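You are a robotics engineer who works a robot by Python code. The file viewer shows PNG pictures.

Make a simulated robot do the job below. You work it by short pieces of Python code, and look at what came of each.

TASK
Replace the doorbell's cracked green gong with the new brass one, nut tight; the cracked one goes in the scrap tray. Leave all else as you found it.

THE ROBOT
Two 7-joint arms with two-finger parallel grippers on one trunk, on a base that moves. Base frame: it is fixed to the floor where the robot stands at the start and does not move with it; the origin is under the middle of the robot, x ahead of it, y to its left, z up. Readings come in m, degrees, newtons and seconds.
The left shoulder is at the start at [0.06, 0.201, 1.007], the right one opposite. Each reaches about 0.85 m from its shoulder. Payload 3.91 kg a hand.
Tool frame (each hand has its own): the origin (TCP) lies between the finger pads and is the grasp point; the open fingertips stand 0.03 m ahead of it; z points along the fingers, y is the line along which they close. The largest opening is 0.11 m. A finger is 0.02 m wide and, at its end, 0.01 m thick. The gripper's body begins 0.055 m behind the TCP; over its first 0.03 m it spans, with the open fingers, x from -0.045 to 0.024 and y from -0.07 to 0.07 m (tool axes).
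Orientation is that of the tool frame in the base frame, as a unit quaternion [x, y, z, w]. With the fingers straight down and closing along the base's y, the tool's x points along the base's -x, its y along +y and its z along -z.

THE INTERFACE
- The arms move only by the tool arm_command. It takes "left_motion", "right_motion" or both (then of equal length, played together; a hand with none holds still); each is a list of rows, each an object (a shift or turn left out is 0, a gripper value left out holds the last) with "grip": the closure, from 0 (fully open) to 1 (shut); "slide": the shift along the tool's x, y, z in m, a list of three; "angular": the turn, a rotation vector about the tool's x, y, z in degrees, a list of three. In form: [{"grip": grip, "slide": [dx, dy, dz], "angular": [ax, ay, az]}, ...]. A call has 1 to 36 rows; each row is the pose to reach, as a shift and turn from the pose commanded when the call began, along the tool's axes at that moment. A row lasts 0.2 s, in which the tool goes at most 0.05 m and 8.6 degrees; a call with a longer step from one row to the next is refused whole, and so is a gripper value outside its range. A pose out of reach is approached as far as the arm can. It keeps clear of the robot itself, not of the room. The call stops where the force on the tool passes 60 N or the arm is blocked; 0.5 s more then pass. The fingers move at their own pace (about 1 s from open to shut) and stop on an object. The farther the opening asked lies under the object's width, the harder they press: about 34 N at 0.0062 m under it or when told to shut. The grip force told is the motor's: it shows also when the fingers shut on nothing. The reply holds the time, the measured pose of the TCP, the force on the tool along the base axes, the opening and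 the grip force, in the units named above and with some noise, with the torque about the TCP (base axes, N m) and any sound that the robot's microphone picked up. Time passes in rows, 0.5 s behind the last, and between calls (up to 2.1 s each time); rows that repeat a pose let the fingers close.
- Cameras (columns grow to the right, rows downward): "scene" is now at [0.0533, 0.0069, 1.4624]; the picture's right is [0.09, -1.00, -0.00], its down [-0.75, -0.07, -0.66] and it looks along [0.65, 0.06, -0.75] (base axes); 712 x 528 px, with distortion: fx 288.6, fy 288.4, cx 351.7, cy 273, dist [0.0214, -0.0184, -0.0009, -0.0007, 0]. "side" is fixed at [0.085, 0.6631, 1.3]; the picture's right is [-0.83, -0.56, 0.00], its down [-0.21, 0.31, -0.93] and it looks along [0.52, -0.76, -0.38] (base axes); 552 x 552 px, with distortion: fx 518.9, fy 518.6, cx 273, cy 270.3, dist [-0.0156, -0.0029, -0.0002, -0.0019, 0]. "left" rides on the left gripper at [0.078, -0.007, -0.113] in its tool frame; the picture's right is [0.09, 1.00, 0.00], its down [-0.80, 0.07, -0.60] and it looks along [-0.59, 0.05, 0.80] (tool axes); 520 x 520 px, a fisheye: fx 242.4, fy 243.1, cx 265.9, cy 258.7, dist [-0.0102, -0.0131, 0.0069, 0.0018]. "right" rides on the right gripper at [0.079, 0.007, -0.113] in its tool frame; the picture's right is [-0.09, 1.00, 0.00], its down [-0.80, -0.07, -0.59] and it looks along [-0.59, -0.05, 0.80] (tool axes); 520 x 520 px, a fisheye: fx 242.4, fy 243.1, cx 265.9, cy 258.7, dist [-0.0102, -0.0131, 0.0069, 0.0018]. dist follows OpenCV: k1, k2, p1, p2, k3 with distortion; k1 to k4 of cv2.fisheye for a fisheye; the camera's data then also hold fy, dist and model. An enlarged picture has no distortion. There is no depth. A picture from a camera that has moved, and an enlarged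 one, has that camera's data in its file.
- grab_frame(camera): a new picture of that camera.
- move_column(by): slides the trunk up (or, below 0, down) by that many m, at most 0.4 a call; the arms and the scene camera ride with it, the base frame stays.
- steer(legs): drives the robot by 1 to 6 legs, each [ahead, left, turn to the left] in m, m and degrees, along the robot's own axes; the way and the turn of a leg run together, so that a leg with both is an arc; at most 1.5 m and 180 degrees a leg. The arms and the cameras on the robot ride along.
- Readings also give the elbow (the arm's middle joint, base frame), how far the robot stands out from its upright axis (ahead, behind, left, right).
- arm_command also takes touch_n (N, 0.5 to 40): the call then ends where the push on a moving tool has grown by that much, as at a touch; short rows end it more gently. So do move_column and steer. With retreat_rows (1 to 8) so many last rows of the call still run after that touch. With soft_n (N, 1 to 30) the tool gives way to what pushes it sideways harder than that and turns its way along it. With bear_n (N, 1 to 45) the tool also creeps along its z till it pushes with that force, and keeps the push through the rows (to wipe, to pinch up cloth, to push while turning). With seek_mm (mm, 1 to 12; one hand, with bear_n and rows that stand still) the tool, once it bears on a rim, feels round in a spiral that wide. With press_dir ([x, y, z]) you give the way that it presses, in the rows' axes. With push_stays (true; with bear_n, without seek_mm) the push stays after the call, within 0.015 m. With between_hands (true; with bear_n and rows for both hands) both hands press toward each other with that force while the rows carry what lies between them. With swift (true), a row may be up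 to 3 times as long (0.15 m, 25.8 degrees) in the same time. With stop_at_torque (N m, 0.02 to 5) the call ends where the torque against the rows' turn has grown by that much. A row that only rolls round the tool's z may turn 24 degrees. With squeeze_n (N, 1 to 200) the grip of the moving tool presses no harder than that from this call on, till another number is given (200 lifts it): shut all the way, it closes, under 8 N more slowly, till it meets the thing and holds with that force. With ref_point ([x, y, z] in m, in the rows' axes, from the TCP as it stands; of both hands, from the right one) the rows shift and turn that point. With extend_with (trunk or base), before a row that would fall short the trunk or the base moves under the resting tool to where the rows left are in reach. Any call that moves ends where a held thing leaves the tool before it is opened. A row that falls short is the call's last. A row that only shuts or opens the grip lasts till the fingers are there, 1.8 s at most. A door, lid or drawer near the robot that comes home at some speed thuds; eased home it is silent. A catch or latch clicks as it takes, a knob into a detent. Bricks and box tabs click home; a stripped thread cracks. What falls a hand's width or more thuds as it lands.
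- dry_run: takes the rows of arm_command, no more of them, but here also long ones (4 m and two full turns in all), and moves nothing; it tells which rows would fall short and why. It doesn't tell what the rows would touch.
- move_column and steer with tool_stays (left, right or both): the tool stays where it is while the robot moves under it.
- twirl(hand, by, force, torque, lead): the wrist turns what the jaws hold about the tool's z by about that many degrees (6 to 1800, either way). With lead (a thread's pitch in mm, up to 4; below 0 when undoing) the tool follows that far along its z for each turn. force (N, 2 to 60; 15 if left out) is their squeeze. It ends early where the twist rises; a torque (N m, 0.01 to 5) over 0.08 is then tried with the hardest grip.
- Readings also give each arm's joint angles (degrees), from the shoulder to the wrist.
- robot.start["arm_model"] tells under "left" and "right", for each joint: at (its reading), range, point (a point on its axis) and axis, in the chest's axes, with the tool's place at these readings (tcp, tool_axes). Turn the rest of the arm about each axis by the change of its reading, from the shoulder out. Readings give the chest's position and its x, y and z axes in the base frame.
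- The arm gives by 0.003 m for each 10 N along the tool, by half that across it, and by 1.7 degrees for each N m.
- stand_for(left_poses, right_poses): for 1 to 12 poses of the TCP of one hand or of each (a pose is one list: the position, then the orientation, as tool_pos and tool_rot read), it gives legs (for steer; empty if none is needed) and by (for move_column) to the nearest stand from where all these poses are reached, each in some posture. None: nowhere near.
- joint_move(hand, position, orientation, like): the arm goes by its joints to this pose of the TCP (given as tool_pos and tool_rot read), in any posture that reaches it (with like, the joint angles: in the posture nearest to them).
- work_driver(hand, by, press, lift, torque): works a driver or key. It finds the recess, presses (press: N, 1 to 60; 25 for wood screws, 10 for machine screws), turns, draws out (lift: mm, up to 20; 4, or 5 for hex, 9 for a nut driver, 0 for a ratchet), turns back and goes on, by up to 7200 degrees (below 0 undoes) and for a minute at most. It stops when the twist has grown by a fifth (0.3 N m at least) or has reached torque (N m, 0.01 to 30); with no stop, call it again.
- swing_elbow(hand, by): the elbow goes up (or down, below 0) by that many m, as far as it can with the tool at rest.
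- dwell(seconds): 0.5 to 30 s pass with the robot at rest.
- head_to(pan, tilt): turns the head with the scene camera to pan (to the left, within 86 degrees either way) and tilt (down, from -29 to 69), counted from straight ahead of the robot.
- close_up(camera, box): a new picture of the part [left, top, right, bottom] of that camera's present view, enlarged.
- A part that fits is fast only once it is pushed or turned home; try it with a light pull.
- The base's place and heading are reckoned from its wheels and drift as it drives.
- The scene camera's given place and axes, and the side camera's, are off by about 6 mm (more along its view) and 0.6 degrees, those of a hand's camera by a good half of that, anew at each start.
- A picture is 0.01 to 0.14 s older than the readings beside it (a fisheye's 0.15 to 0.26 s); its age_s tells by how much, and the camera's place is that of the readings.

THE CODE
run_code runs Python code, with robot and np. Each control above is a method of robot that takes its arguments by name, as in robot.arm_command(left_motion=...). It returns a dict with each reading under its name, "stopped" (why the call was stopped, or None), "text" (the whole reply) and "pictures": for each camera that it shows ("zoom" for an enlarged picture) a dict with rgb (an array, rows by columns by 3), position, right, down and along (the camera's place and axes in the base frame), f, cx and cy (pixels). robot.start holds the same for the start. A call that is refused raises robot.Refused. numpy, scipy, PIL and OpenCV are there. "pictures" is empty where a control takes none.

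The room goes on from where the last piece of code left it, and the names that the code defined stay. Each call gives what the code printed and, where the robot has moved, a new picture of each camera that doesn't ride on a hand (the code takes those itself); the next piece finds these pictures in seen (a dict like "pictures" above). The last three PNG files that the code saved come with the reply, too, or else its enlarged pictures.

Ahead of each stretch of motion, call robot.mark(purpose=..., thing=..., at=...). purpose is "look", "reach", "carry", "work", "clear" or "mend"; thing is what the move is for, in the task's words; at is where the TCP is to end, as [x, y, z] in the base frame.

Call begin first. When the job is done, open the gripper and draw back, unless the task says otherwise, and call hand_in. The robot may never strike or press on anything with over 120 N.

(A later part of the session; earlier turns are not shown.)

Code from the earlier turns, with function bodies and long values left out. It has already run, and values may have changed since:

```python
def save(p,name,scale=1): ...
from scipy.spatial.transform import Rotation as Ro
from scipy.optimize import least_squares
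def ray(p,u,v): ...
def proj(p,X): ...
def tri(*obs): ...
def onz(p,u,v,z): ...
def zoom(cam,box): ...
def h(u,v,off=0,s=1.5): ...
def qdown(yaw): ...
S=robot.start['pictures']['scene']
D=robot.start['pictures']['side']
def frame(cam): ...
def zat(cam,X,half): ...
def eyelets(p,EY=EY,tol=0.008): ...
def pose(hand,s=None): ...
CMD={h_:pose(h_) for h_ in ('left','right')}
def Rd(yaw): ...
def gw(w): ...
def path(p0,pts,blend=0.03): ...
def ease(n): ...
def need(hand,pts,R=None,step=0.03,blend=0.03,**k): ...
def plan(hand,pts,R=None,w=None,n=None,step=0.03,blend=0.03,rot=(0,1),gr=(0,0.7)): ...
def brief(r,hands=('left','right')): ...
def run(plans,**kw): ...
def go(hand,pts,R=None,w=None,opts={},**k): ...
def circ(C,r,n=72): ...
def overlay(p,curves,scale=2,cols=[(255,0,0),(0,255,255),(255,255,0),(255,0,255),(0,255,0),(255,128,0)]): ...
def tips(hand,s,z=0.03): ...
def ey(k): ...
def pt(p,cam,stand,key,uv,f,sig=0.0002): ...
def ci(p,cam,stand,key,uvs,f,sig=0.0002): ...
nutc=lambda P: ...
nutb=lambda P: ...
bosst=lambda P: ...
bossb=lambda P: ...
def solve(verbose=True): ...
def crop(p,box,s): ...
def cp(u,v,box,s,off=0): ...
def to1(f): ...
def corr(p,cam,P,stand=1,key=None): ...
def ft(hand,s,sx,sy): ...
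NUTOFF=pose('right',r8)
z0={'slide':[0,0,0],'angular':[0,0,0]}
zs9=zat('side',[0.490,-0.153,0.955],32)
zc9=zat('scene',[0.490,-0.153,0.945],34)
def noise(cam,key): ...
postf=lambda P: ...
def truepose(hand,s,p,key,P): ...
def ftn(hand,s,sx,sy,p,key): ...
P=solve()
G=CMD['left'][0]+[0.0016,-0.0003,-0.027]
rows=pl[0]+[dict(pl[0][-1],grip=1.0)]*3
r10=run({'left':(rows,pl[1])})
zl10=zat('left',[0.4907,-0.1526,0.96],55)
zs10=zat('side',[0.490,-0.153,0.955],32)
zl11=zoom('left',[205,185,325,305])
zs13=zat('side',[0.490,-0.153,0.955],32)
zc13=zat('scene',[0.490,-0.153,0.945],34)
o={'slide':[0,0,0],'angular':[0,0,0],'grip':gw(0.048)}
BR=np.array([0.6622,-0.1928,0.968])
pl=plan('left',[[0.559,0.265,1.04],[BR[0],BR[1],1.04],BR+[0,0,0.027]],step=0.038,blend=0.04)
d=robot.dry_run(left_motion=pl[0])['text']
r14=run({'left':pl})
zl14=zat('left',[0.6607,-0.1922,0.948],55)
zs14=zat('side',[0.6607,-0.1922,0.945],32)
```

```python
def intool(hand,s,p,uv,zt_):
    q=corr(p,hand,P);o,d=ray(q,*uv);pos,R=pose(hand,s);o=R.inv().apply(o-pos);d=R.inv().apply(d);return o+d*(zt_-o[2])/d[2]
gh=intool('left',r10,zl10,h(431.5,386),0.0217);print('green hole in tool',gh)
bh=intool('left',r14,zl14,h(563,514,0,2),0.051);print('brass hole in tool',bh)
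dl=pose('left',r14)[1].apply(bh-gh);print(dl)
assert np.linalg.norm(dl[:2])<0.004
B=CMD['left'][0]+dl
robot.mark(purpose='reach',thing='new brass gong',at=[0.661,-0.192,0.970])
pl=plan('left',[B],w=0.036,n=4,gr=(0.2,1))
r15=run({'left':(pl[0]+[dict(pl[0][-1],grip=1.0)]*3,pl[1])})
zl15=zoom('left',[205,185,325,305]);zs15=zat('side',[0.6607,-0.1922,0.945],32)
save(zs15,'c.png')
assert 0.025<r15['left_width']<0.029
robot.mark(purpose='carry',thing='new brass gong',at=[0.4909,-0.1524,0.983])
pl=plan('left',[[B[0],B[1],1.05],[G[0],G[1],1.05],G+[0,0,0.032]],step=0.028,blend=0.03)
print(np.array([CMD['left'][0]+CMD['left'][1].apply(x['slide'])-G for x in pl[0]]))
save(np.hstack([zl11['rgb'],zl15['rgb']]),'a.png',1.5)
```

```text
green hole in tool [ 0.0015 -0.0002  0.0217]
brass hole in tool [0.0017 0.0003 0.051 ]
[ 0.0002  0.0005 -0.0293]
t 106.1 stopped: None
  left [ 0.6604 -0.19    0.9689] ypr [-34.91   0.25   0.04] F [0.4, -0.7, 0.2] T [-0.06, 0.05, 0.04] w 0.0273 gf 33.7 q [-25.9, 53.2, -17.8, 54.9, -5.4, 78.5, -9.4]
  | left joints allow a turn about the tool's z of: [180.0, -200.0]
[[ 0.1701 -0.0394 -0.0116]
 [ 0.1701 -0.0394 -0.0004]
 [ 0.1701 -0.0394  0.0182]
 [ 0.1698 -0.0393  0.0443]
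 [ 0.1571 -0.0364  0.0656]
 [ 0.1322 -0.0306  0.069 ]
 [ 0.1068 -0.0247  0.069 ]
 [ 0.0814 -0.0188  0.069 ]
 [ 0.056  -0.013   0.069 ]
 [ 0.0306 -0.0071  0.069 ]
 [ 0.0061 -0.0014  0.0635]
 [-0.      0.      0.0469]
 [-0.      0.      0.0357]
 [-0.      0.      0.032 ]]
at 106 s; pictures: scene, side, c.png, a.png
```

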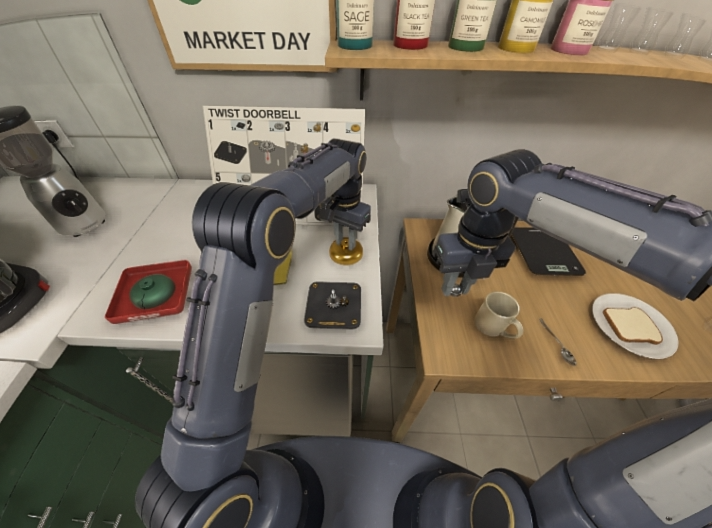

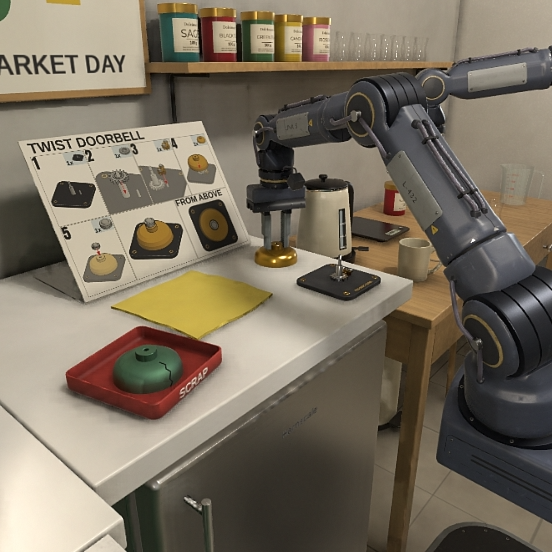

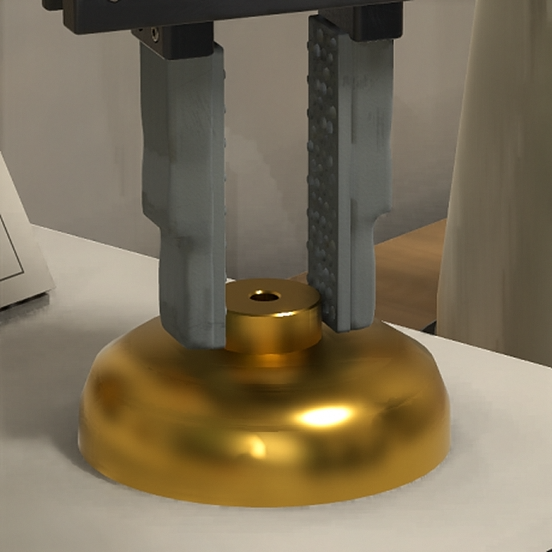

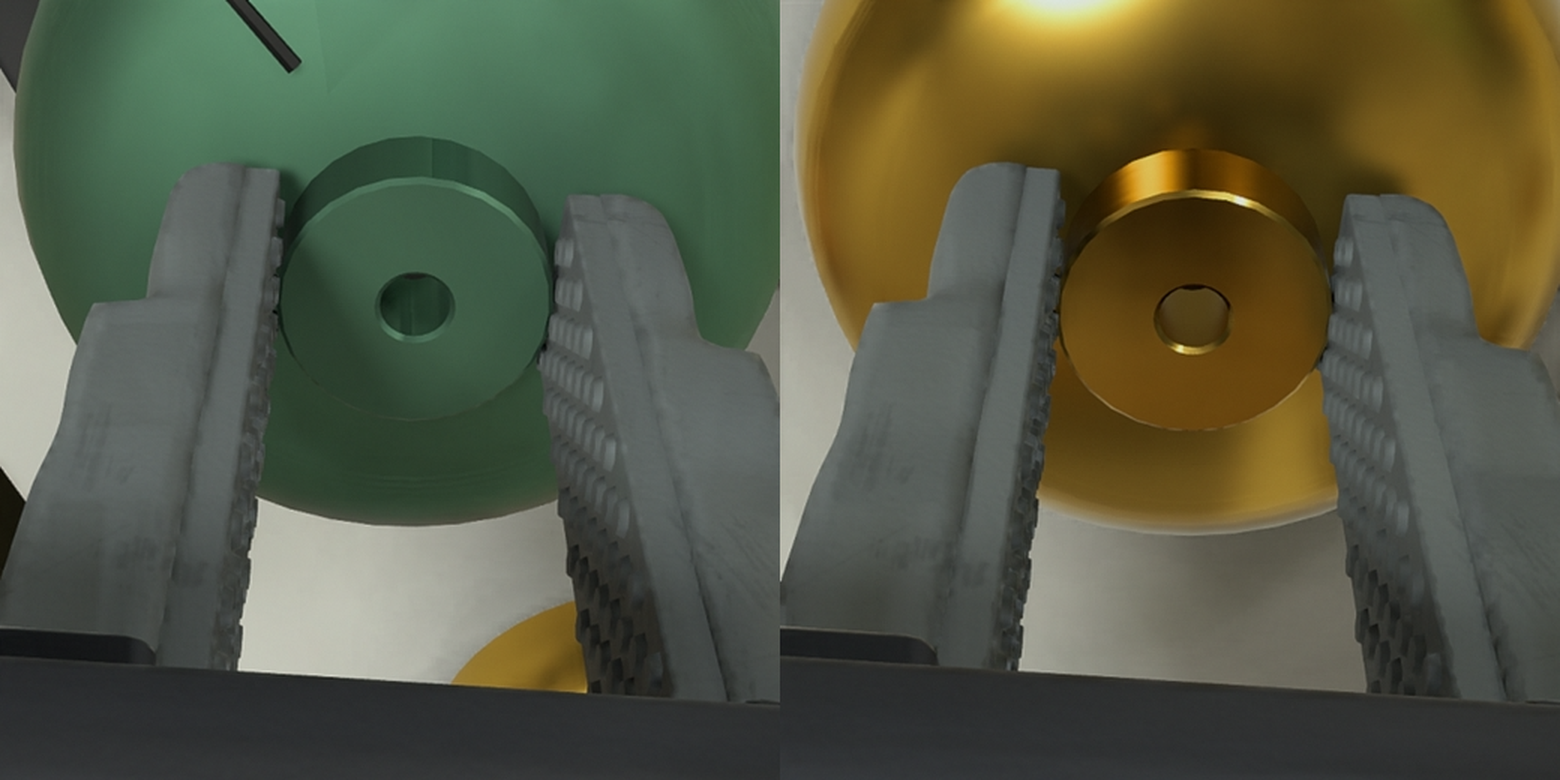

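```python
robot.mark(purpose='carry',thing='new brass gong',at=[0.490,-0.152,0.983])
G2=G+[-0.001,0.0007,0]
pl=plan('left',[[B[0],B[1],1.048],[G2[0],G2[1],1.048],G2+[0,0,0.027]],step=0.026,blend=0.028)
r16=run({'left':pl})
zl16=zoom('left',[205,185,325,305]);zl16c=zoom('left',[150,90,390,330]);zs16=zat('side',[0.490,-0.153,0.955],32);zc16=zat('scene',[0.490,-0.153,0.945],34)
save(np.hstack([zl16['rgb'],zl16c['rgb']]),'a.png',1.5);save(zs16,'b.png',1.5);save(zc16,'c.png',2)
```

```text
t 109.6 stopped: None
  left [ 0.4891 -0.1514  1.0091] ypr [-34.91   0.25   0.04] F [-1.0, -0.7, -1.1] T [-0.01, -0.01, 0.0] w 0.0273 gf 33.9 q [-41.8, 24.5, -20.4, 96.2, -10.9, 69.0, 2.0]
  | left joints allow a turn about the tool's z of: [190.0, -230.0]
at 110 s; pictures: scene, side, a.png, b.png, c.png
```

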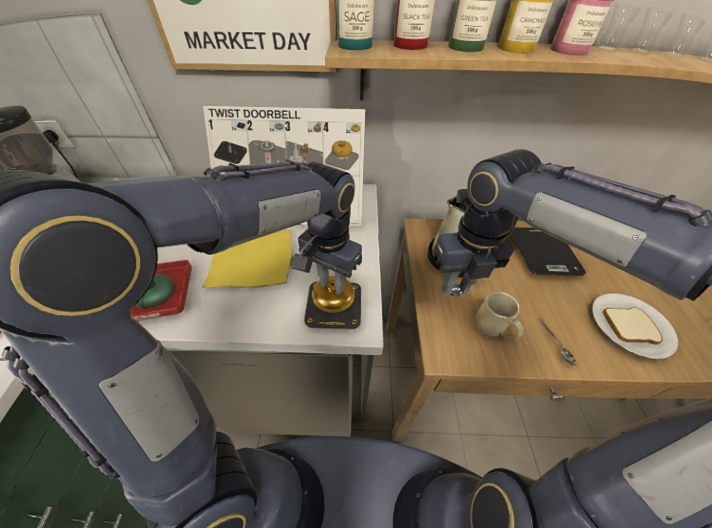

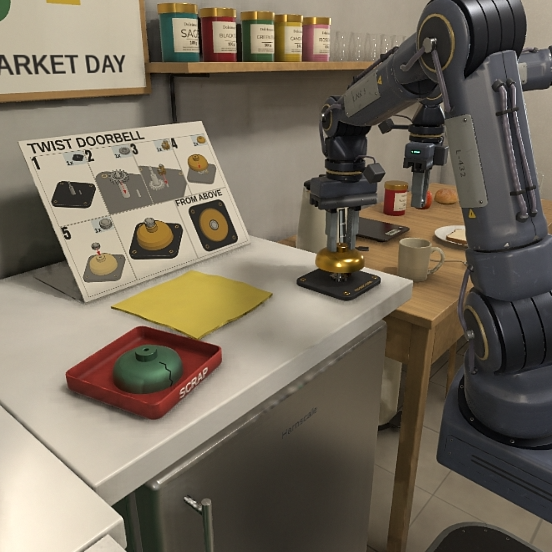

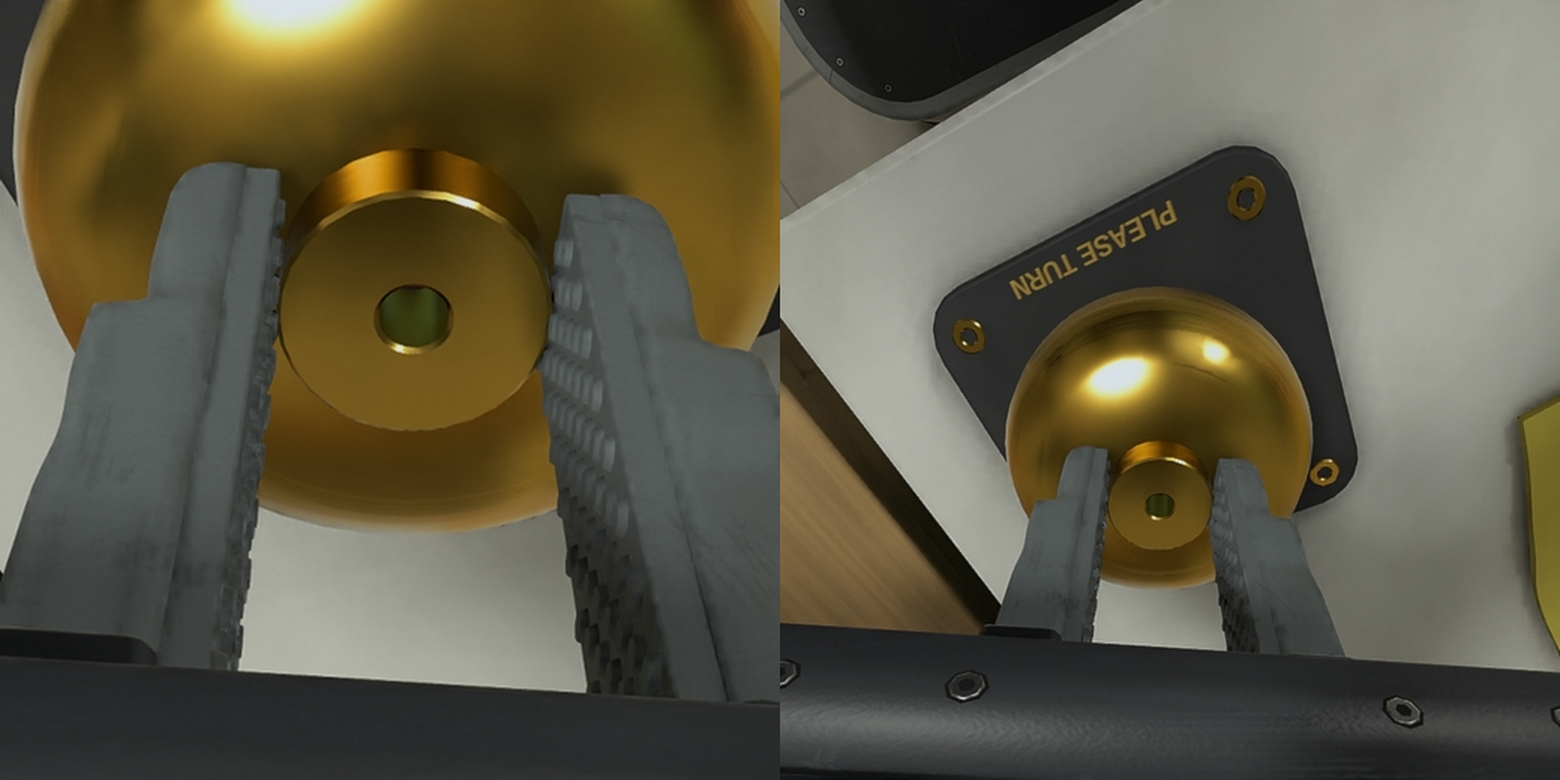

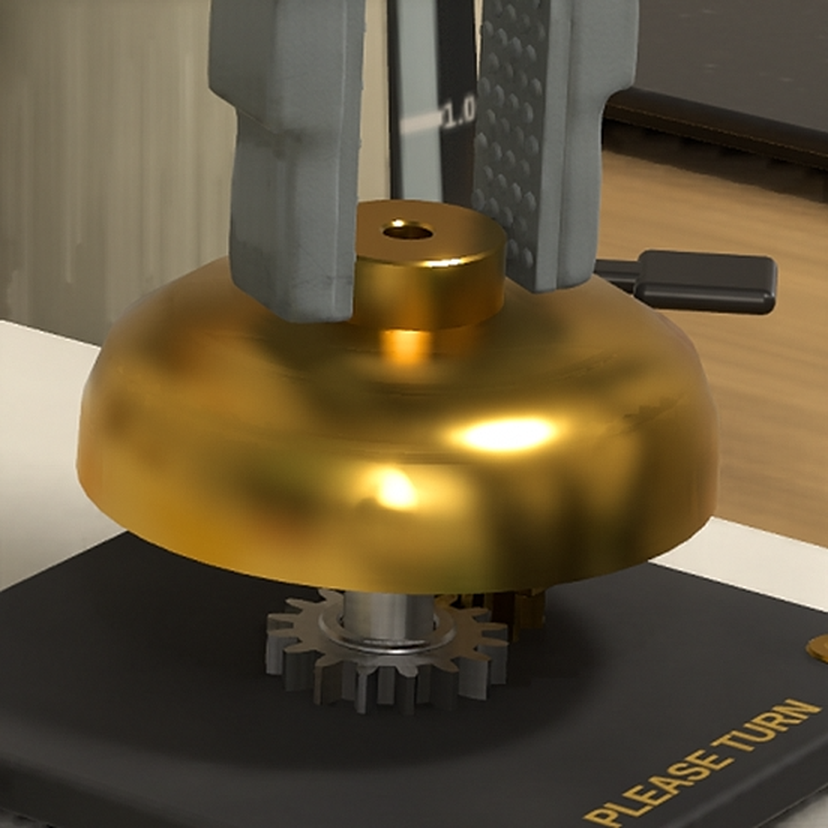

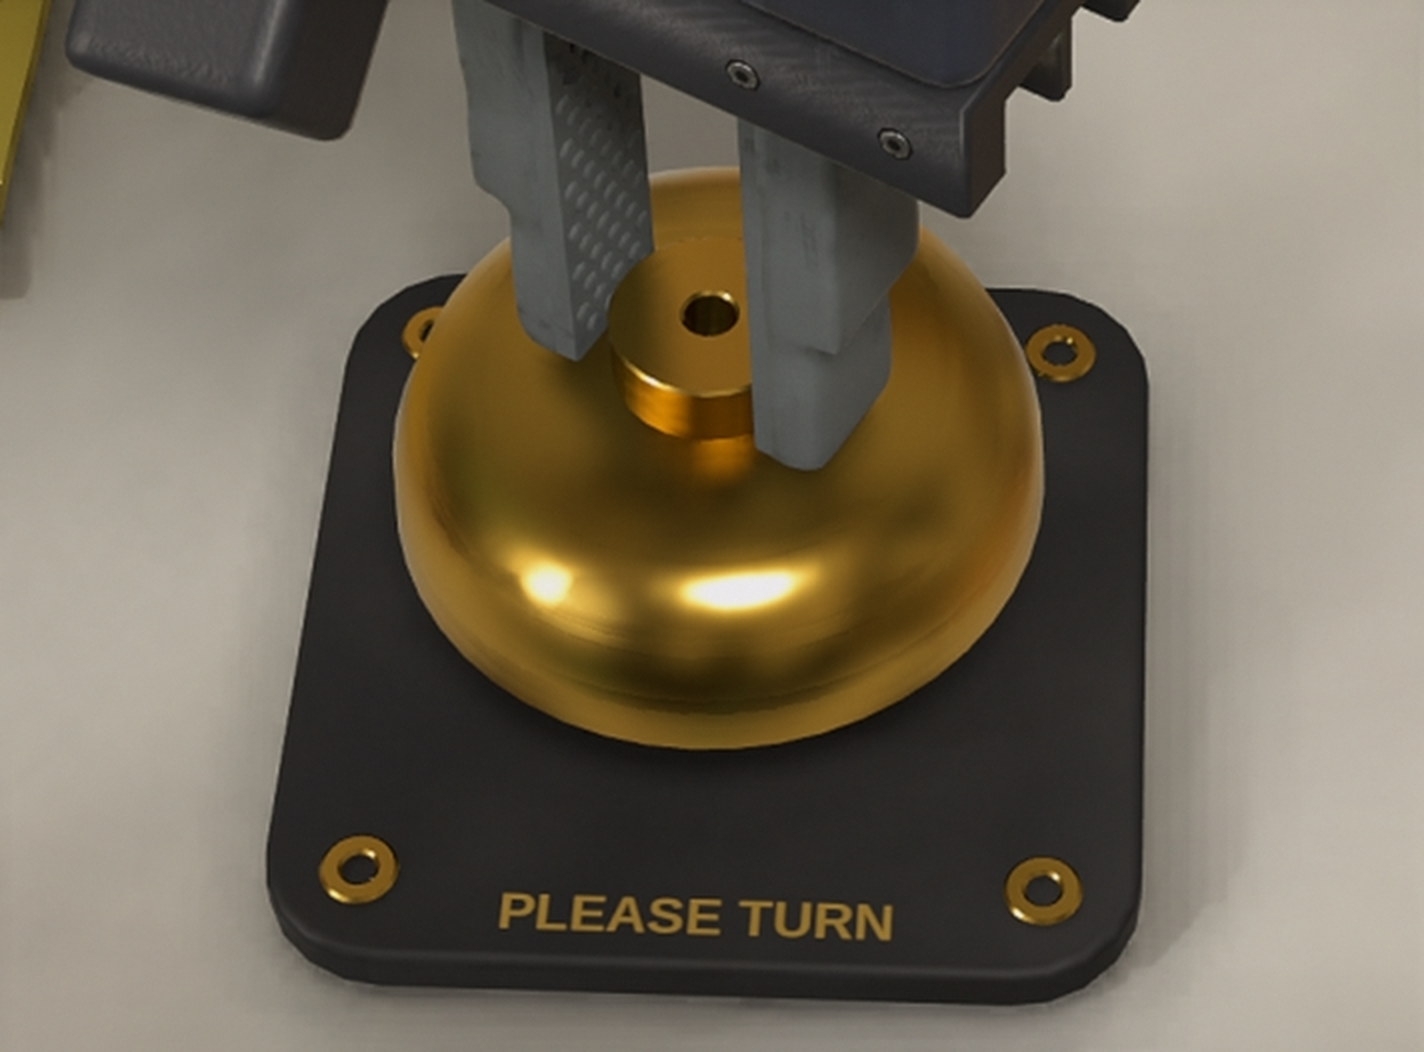

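```python
def scene_fix(p):
    # shift the scene picture's centre so the eyelets fall where the model has them
    q=corr(p,'scene',P);e=eyelets(p);ks=[k for k in ('NL','NR') if k in e]
    dd=np.mean([e[k][0]-proj(q,ey(k)(P))[0] for k in ks],0);q['cx']+=dd[0];q['cy']+=dd[1];return q
post=tri((corr(zs9,'side',P),*h(400.5,358)),(scene_fix(zc9),*h(1314.5,299,780)))
hole=tri((corr(zs16,'side',P),*h(408,230.5)),(scene_fix(zc16),*h(710,313,0,2)))
print(post,hole,hole[0]-post[0])
off=hole[0]-post[0];assert np.linalg.norm(off[:2])<0.002
G3=G2-np.r_[off[:2],0]
robot.mark(purpose='carry',thing='new brass gong',at=[0.490,-0.152,0.983])
r17=go('left',[G3+[0,0,0.024],G3+[0,0,-0.004]],n=10,blend=0.001,opts=dict(touch_n=5))
zl17=zoom('left',[205,185,325,305]);zs17=zat('side',[0.490,-0.153,0.955],32)
save(np.hstack([zl17['rgb'],zs17['rgb'][:520]]),'a.png',1.5)
```

```text
(array([ 0.4909, -0.1526,  0.9695]), [0.0, 0.0]) (array([ 0.491 , -0.1531,  0.9887]), [0.0001, 0.0001]) [ 0.0001 -0.0005  0.0192]
t 112.2 stopped: stopped in row 10 (left hand): the force on the tool changed by as much as was asked; the commanded pose now lies on the row's line, as far along as the tool got
  left [ 0.4897 -0.1512  0.9826] ypr [-34.91   0.14   0.07] F [-0.1, 0.0, -1.9] T [0.0, 0.02, 0.01] w 0.0273 gf 33.9 q [-40.5, 26.1, -20.3, 99.2, -10.9, 64.1, 1.9]
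  | left joints allow a turn about the tool's z of: [190.0, -230.0]
  | stopped in row 10 (left hand): the force on the tool changed by as much as was asked; the commanded pose now lies on the row's line, as far along as the tool got
at 112 s; pictures: scene, side, a.png
```

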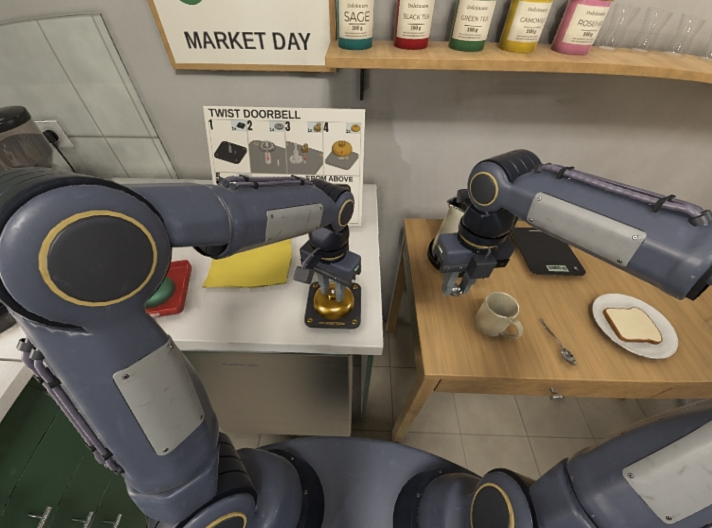

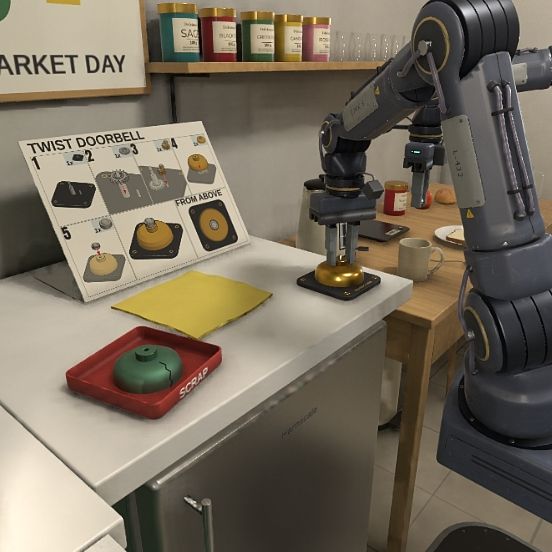

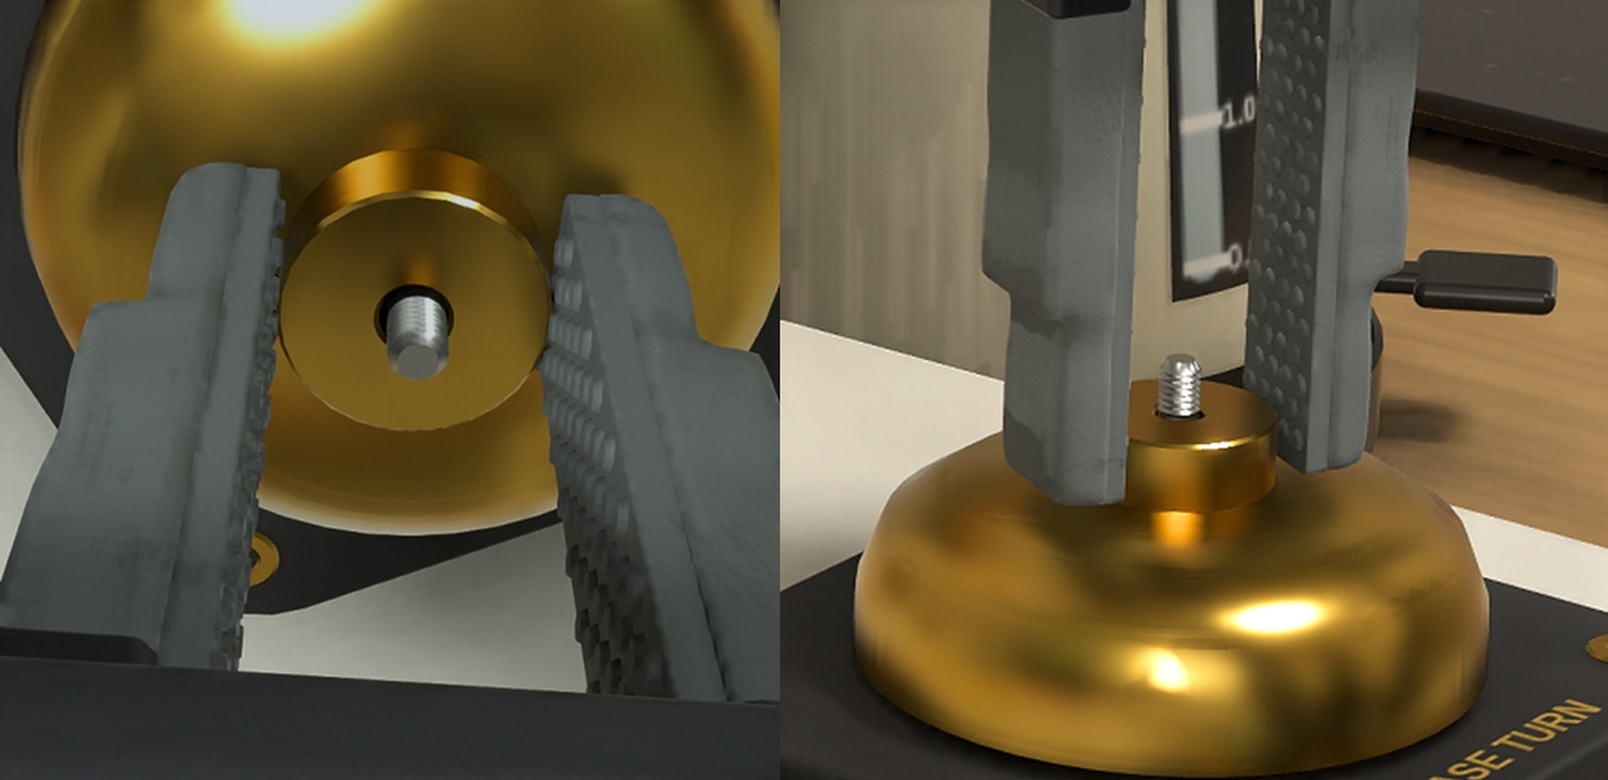

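```python
pN=pose('right')[0]+[0,0,-0.024]
zr17=zat('right',pN,45);zsn=zat('side',pN,16);zcn=zat('scene',pN,16)
save(zr17,'a.png',2);save(np.hstack([zsn['rgb'][:526],zcn['rgb'][:526]]),'b.png',1.4)
brief(r17,['right'])
```

```text
t 112.2 stopped: stopped in row 10 (left hand): the force on the tool changed by as much as was asked; the commanded pose now lies on the row's line, as far along as the tool got
  right [ 0.4308 -0.3855  1.0505] ypr [-177.02    0.12   -0.23] F [-0.5, 0.7, -0.7] T [0.02, -0.01, -0.01] w 0.0242 gf 32.4 q [9.8, 15.8, 37.2, 97.7, -27.6, 80.4, -158.4]
  | left joints allow a turn about the tool's z of: [190.0, -230.0]
  | stopped in row 10 (left hand): the force on the tool changed by as much as was asked; the commanded pose now lies on the row's line, as far along as the tool got
at 112 s; pictures: a.png, b.png
```

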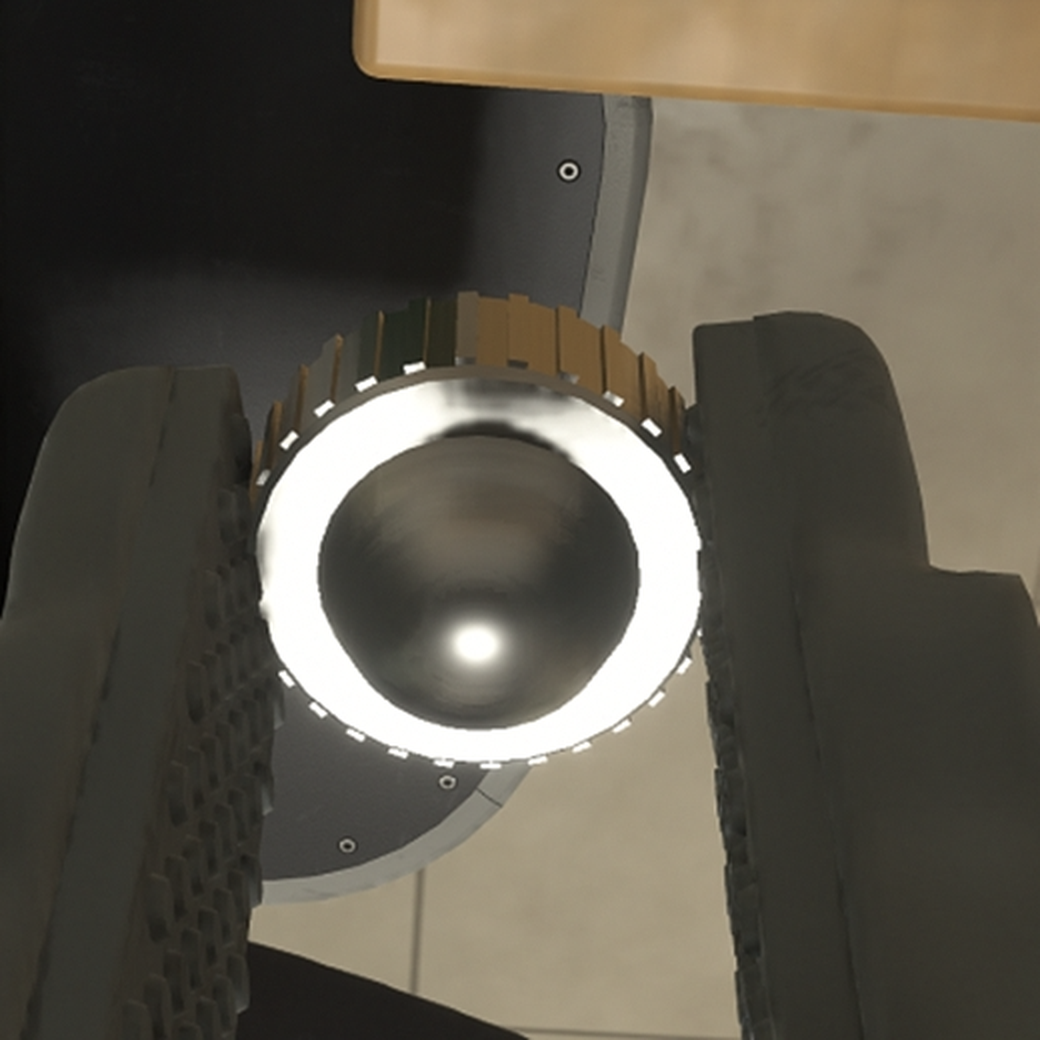

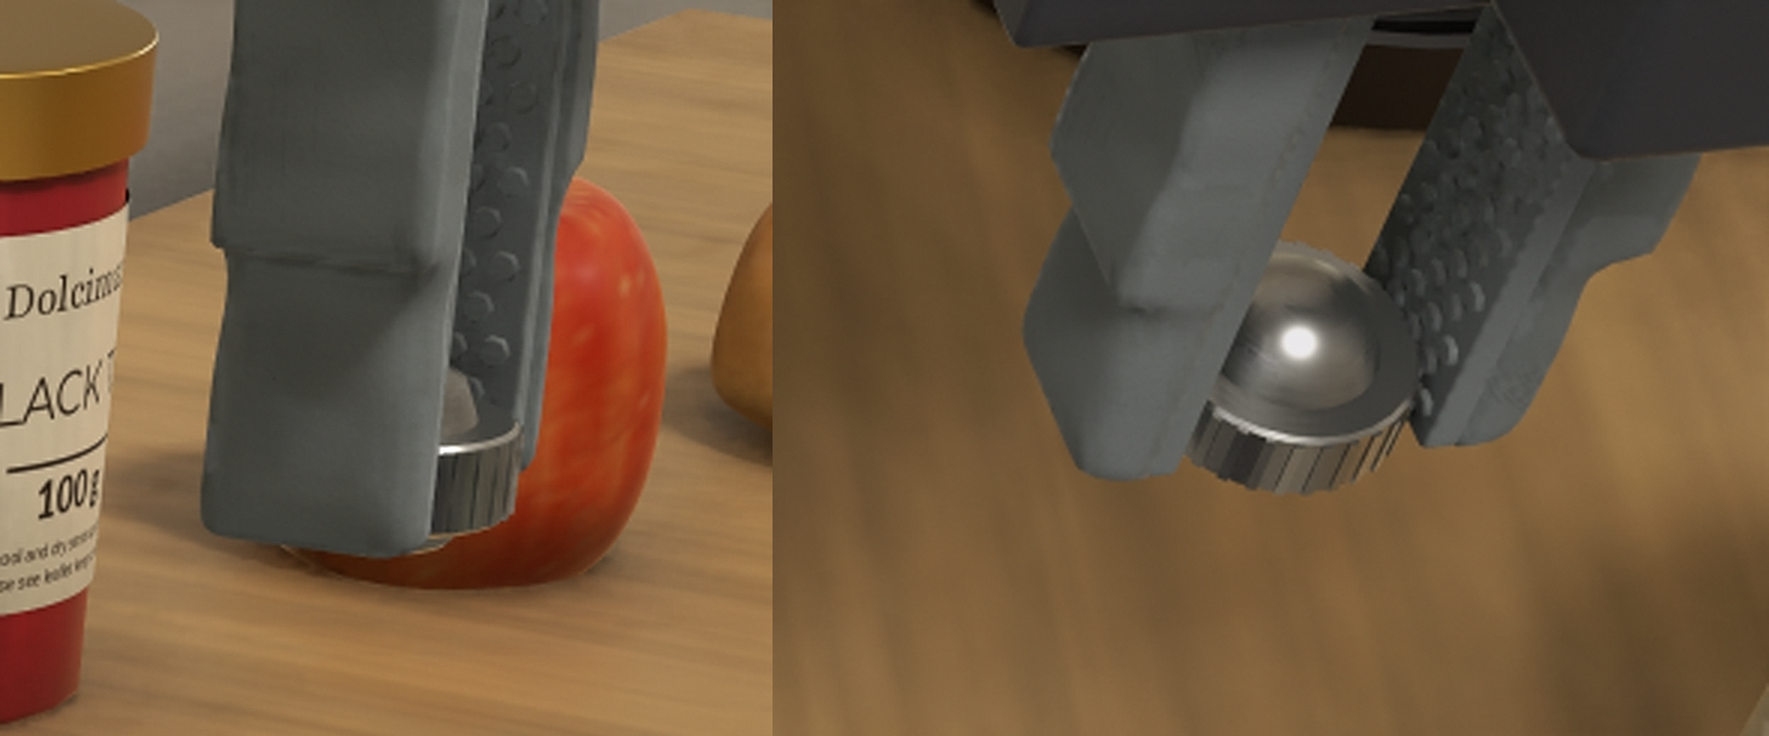

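```python
top=[(262,478),(290,440),(324,409),(366,384),(414,368),(466,361),(518,364),(568,378),(613,398),(651,427),(683,463)]
bot=[(684,664),(657,698),(622,726),(582,747),(538,760),(490,765),(444,762),(398,752),(356,735),(318,709),(287,679)]
uv=np.array([h(*x,0,2) for x in top+bot]);q=corr(zr17,'right',P);tp_,tR_=pose('right',r17)
for N,gap in [(28,3),(28,4),(28,2),(30,4)]:
    idx=np.r_[np.arange(11),11+gap+np.arange(11)]
    best=None
    for sgn in (1,-1):
        def f(x):
            a=sgn*(idx-5)*2*np.pi/N;X=Ro.from_rotvec(x[3:]).apply(np.stack([np.cos(a),np.sin(a),0*a],1)*0.0131)+x[:3]
            return (proj(q,tp_+tR_.apply(X))-uv).ravel()
        s=least_squares(f,[0,0,0.02,0,0,0],x_scale=[1e-3]*3+[0.01]*3)
        if best is None or s.cost<best.cost: best=s
    print(N,gap,round(best.cost,1),best.x[:3],np.degrees(best.x[3:]))
CMD['left']=(G3+[0,0,-0.0005],Rd(-35))
robot.mark(purpose='clear',thing='new brass gong',at=[0.45,0.08,1.08])
run({'left':([{'slide':[0,0,0],'angular':[0,0,0],'grip':gw(0.048)}],CMD['left'])})
pll=plan('left',[[G3[0],G3[1],1.05],[0.45,0.08,1.08]],n=13,blend=0.035)
H=NUTOFF[0]+[-0.0005,0.0005,0.007]
pr=plan('right',[[H[0],H[1],1.05],H],Rd(-150),n=14,blend=0.028,rot=(0,0.9))
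pll=(pll[0]+[pll[0][-1]]*5,pll[1]);pr=([z0]*4+pr[0],pr[1])
d=robot.dry_run(left_motion=pll[0],right_motion=pr[0])['text'];print(d)
assert 'every row is in reach' in d
robot.mark(purpose='carry',thing='doorbell nut',at=[0.4907,-0.1523,0.998])
r18=run({'right':pr,'left':pll})
zr18=zat('right',[0.490,-0.153,0.978],55);zs18=zat('side',[0.490,-0.153,0.965],25);zc18=zat('scene',[0.490,-0.153,0.945],34);zr18c=zoom('right',[150,90,390,330])
save(np.hstack([zr18['rgb'],zr18c['rgb']]),'a.png',1.5);save(zs18,'b.png',1.5);save(zc18,'c.png',2)
```

```text
28 3 106.9 [-0.0027  0.0009  0.0257] [-180.8674   -3.7624  -11.5612]
28 4 748.1 [-0.0025  0.0021  0.0251] [-178.8306    5.3767  -10.2171]
28 2 712.3 [-0.0024 -0.0002  0.0252] [-182.4091  -13.1986  -11.044 ]
30 4 1.7 [0.0008 0.0014 0.0195] [-180.5419   -4.3989    1.0109]
t 112.9 stopped: None
  left [ 0.4903 -0.1509  0.9833] ypr [-34.91   0.25   0.04] F [0.7, 0.4, -0.1] T [0.0, 0.01, -0.01] w 0.0483 gf 0.1 q [-40.5, 26.2, -20.3, 98.9, -10.9, 64.3, 1.8]
  | left joints allow a turn about the tool's z of: [190.0, -230.0]
every row is in reach
t 117.7 stopped: None
  right [ 0.4933 -0.1522  1.0107] ypr [-149.87    0.      0.  ] F [0.0, -0.1, -0.1] T [0.0, -0.03, 0.01] w 0.0242 gf 32.7 q [-20.1, 48.2, 39.7, 76.8, -40.5, 84.0, -154.5]
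  left [0.4471 0.081  1.0804] ypr [-34.91  -0.03  -0.11] F [0.3, 0.2, 0.3] T [0.0, 0.02, -0.01] w 0.0483 gf 0.0 q [-30.0, -5.4, -28.1, 101.6, -22.6, 84.4, -20.7]
  | left joints allow a turn about the tool's z of: [150.0, -190.0]
  | right joints allow a turn about the tool's z of: [360.0, -20.0]
at 118 s; pictures: scene, side, a.png, b.png, c.png
```

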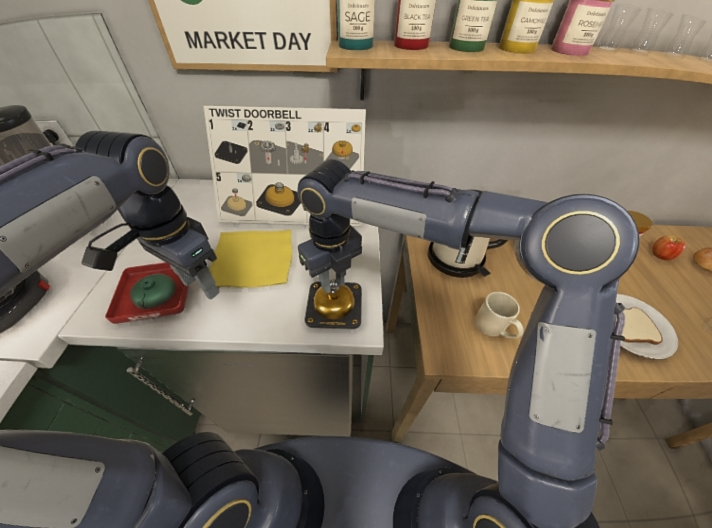

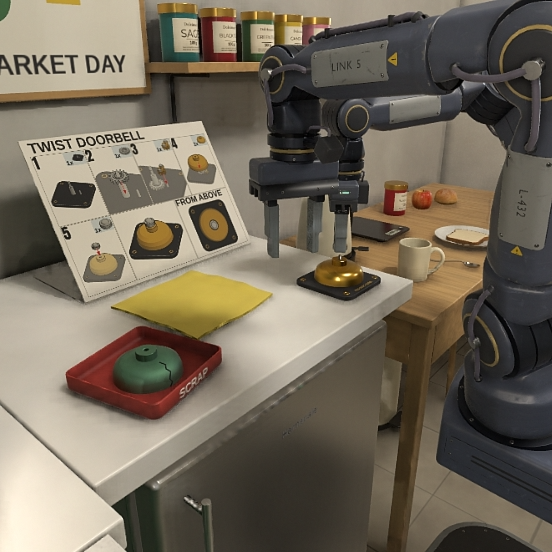

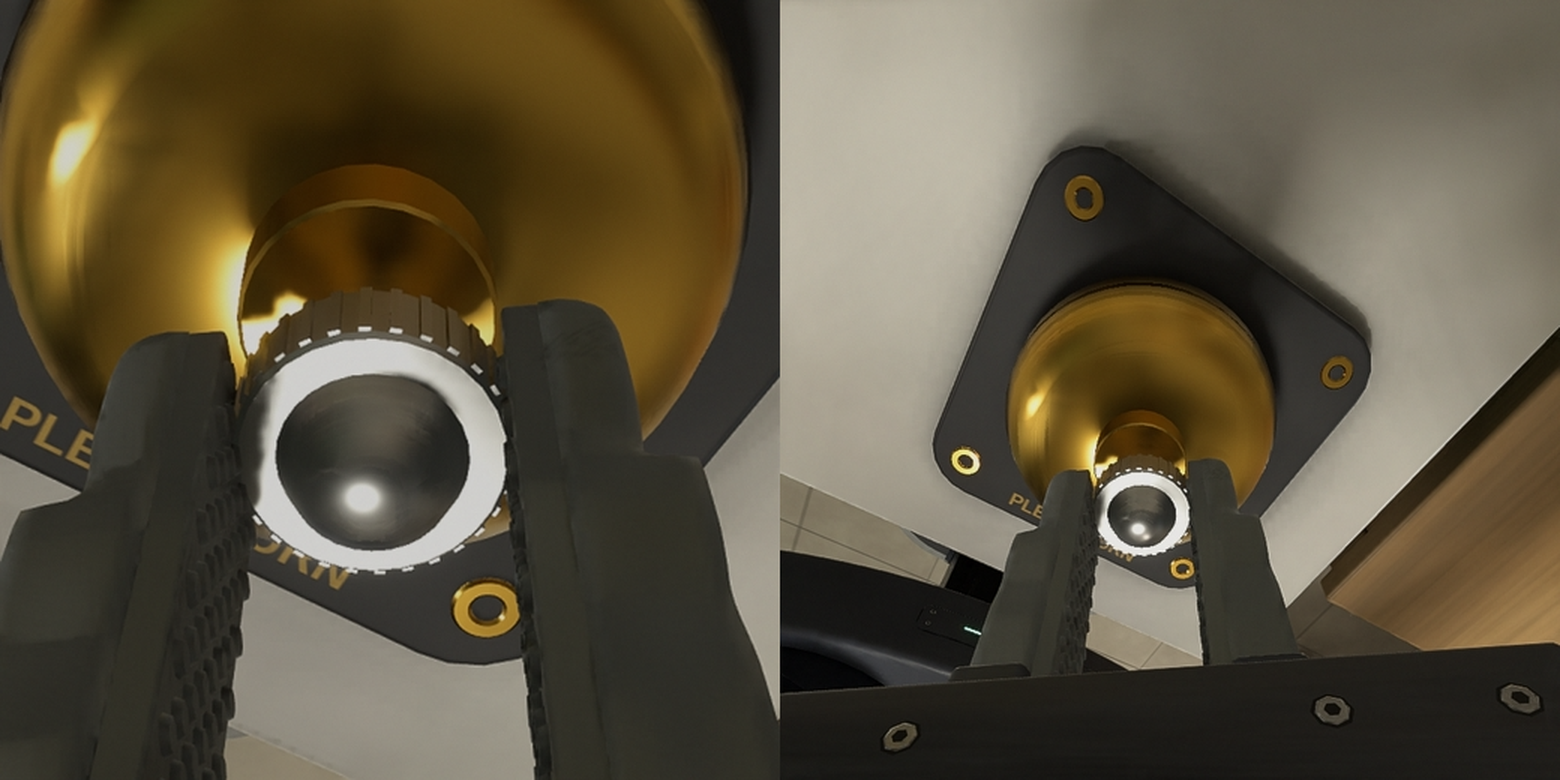

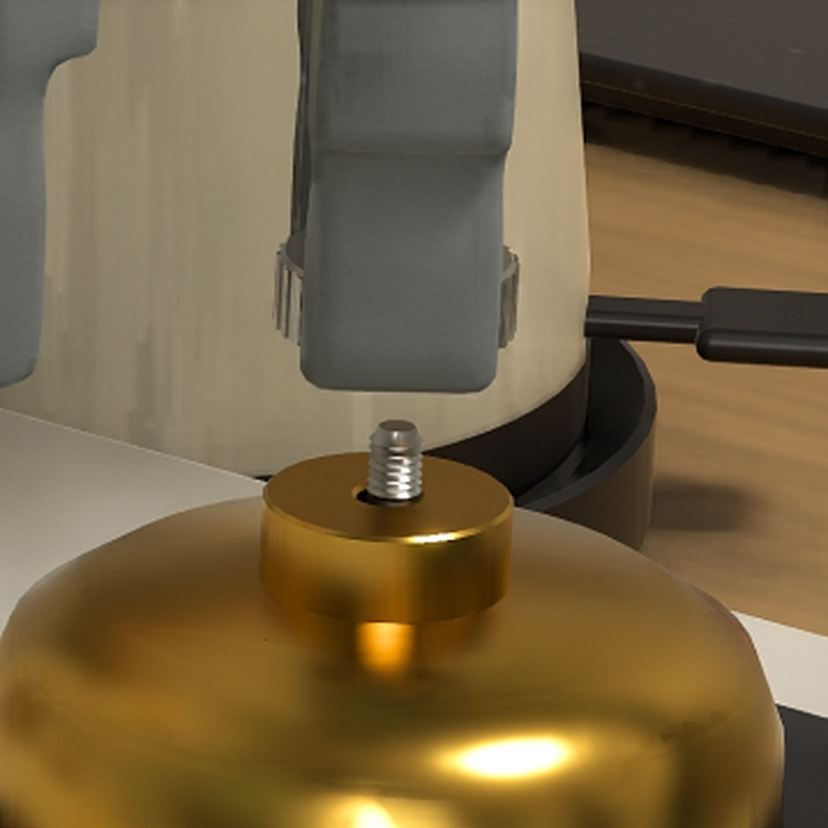

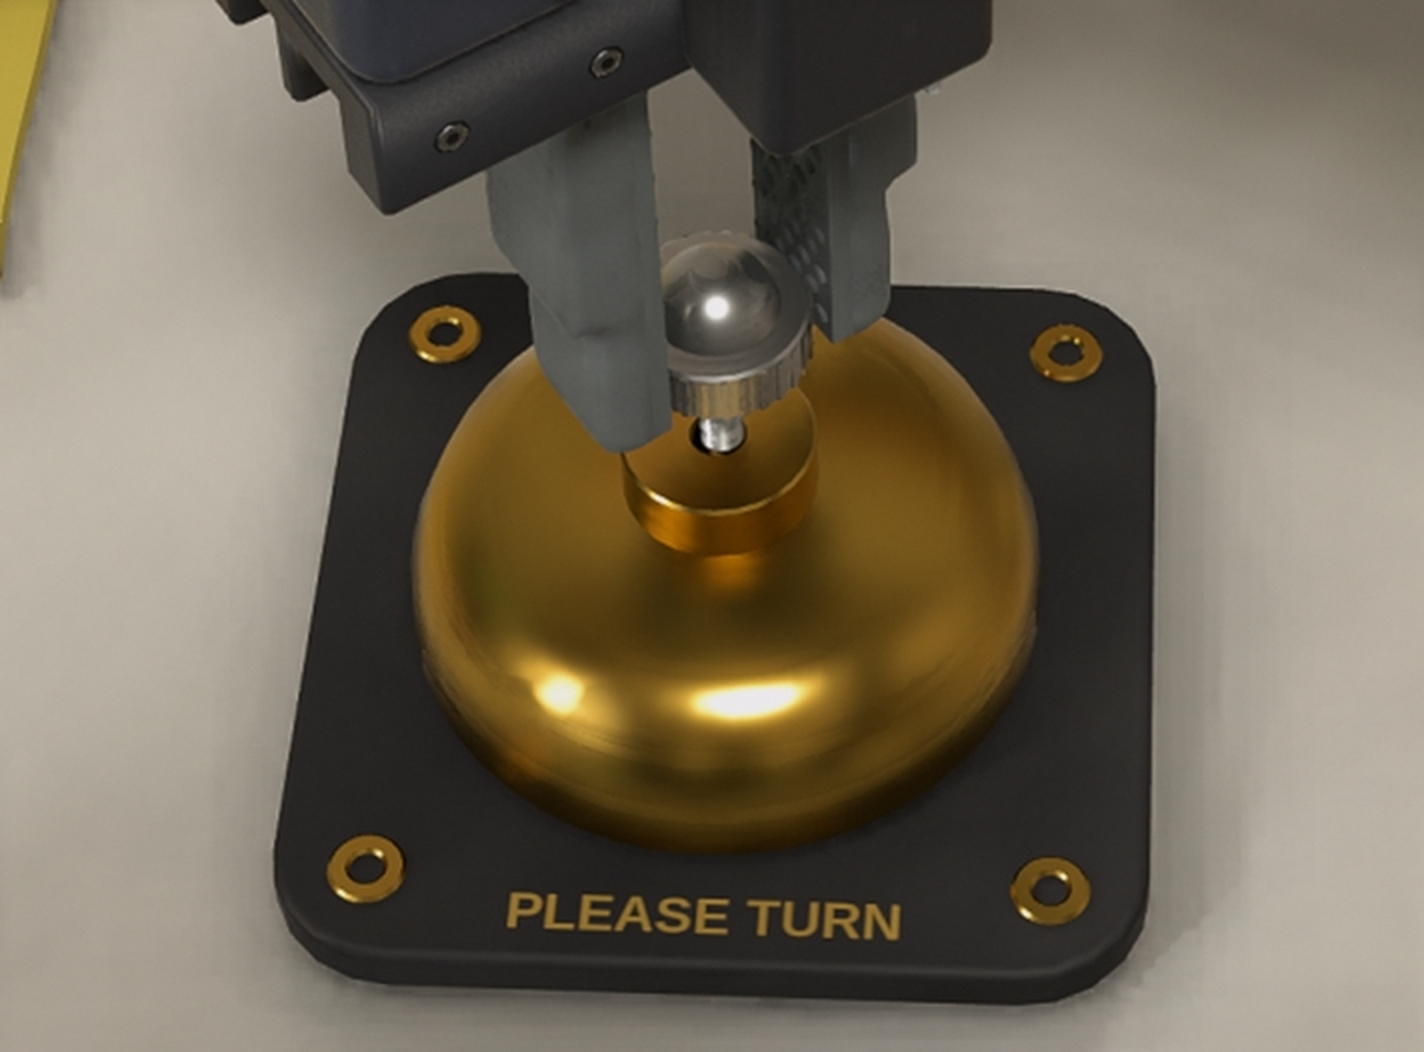

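```python
def fitring(obs,r,x0):
    def f(C):
        out=[]
        for q,uvs in obs:
            for uv in uvs:
                o,d=ray(q,*uv);X=o+d*(C[2]-o[2])/d[2];v=(X-C)/np.linalg.norm(X-C)
                t=np.array([-v[1],v[0],0]);nn=np.cross(t,d);nn/=np.linalg.norm(nn)
                out.append((np.linalg.norm(X-C)-r)*abs(nn@v)*1e3)
        return out
    s=least_squares(f,x0,x_scale=1e-3);return s.x,s.fun
C,rs=fitring([(corr(zs18,'side',P),[h(275.5,262),h(520.5,270)]),(scene_fix(zc18),[h(716,229,0,2),h(716,386,0,2),h(813,305,0,2)])],0.0133,[0.492,-0.152,0.99]);print(C,rs,C-post[0])
# same from the hand camera: pose from the eyelets
q=corr(zr18c,'right',P);q2=corr(zr18,'right',P);tp_,tR_=pose('right',r18)
ob=[(q,'FL',h(1084,198,780)),(q,'FR',h(1337,372,780)),(q,'NL',h(965.5,461,780)),(q2,'NR',h(487,607))]
def f(x):
    Q=Ro.from_rotvec(x[3:]);c=postf(P)
    return np.r_[np.concatenate([(proj(a,Q.apply(ey(k)(P)-c)+c+x[:3])[0]-u)/a['f']*0.2/0.0002 for a,k,u in ob]),x[3:]/0.003]
s=least_squares(f,np.zeros(6),x_scale=1e-3);print(s.x,s.fun.round(1))
print('hand cam: nut - post',tp_+tR_.apply([0.0008,0.0014,0.0195])-(postf(P)+s.x[:3]))
```

```text
[ 0.492  -0.1527  0.9888] [ 0.1972  0.378   0.4683  0.2133 -0.0313] [ 0.0011 -0.0001  0.0193]
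[ 0.0004 -0.0018  0.0005  0.0002  0.0006 -0.0007] [-0.3 -0.1  0.1  0.3  0.1 -0.   0.2 -0.2  0.1  0.2 -0.2]
hand cam: nut - post [0.0033 0.0012 0.0211]
at 118 s; pictures: none, as the robot has not moved
```

```python
robot.mark(purpose='carry',thing='doorbell nut',at=[0.491,-0.1525,0.998])
N0=CMD['right'][0]+[-0.001,0.0001,-0.003]
r19=go('right',[N0,N0+[0,0,-0.0115]],n=8,blend=0.001,opts=dict(touch_n=3))
zr19=zat('right',[0.490,-0.153,0.978],55);zs19=zat('side',[0.490,-0.153,0.965],25);zc19=zat('scene',[0.490,-0.153,0.945],34)
save(np.hstack([zr19['rgb'],zs19['rgb'][:520]]),'a.png',1.5);save(zc19,'c.png',1)
```

```text
t 119.8 stopped: stopped in row 8 (right hand): the force on the tool changed by as much as was asked; the commanded pose now lies on the row's line, as far along as the tool got
  right [ 0.4919 -0.1515  0.9975] ypr [-149.87    0.14   -0.08] F [0.1, 0.5, -1.0] T [0.02, -0.03, 0.0] w 0.0243 gf 32.7 q [-19.6, 48.6, 39.4, 78.5, -40.9, 82.1, -153.9]
  | right joints allow a turn about the tool's z of: [360.0, -20.0]
  | stopped in row 8 (right hand): the force on the tool changed by as much as was asked; the commanded pose now lies on the row's line, as far along as the tool got
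at 120 s; pictures: scene, side, a.png, c.png
```

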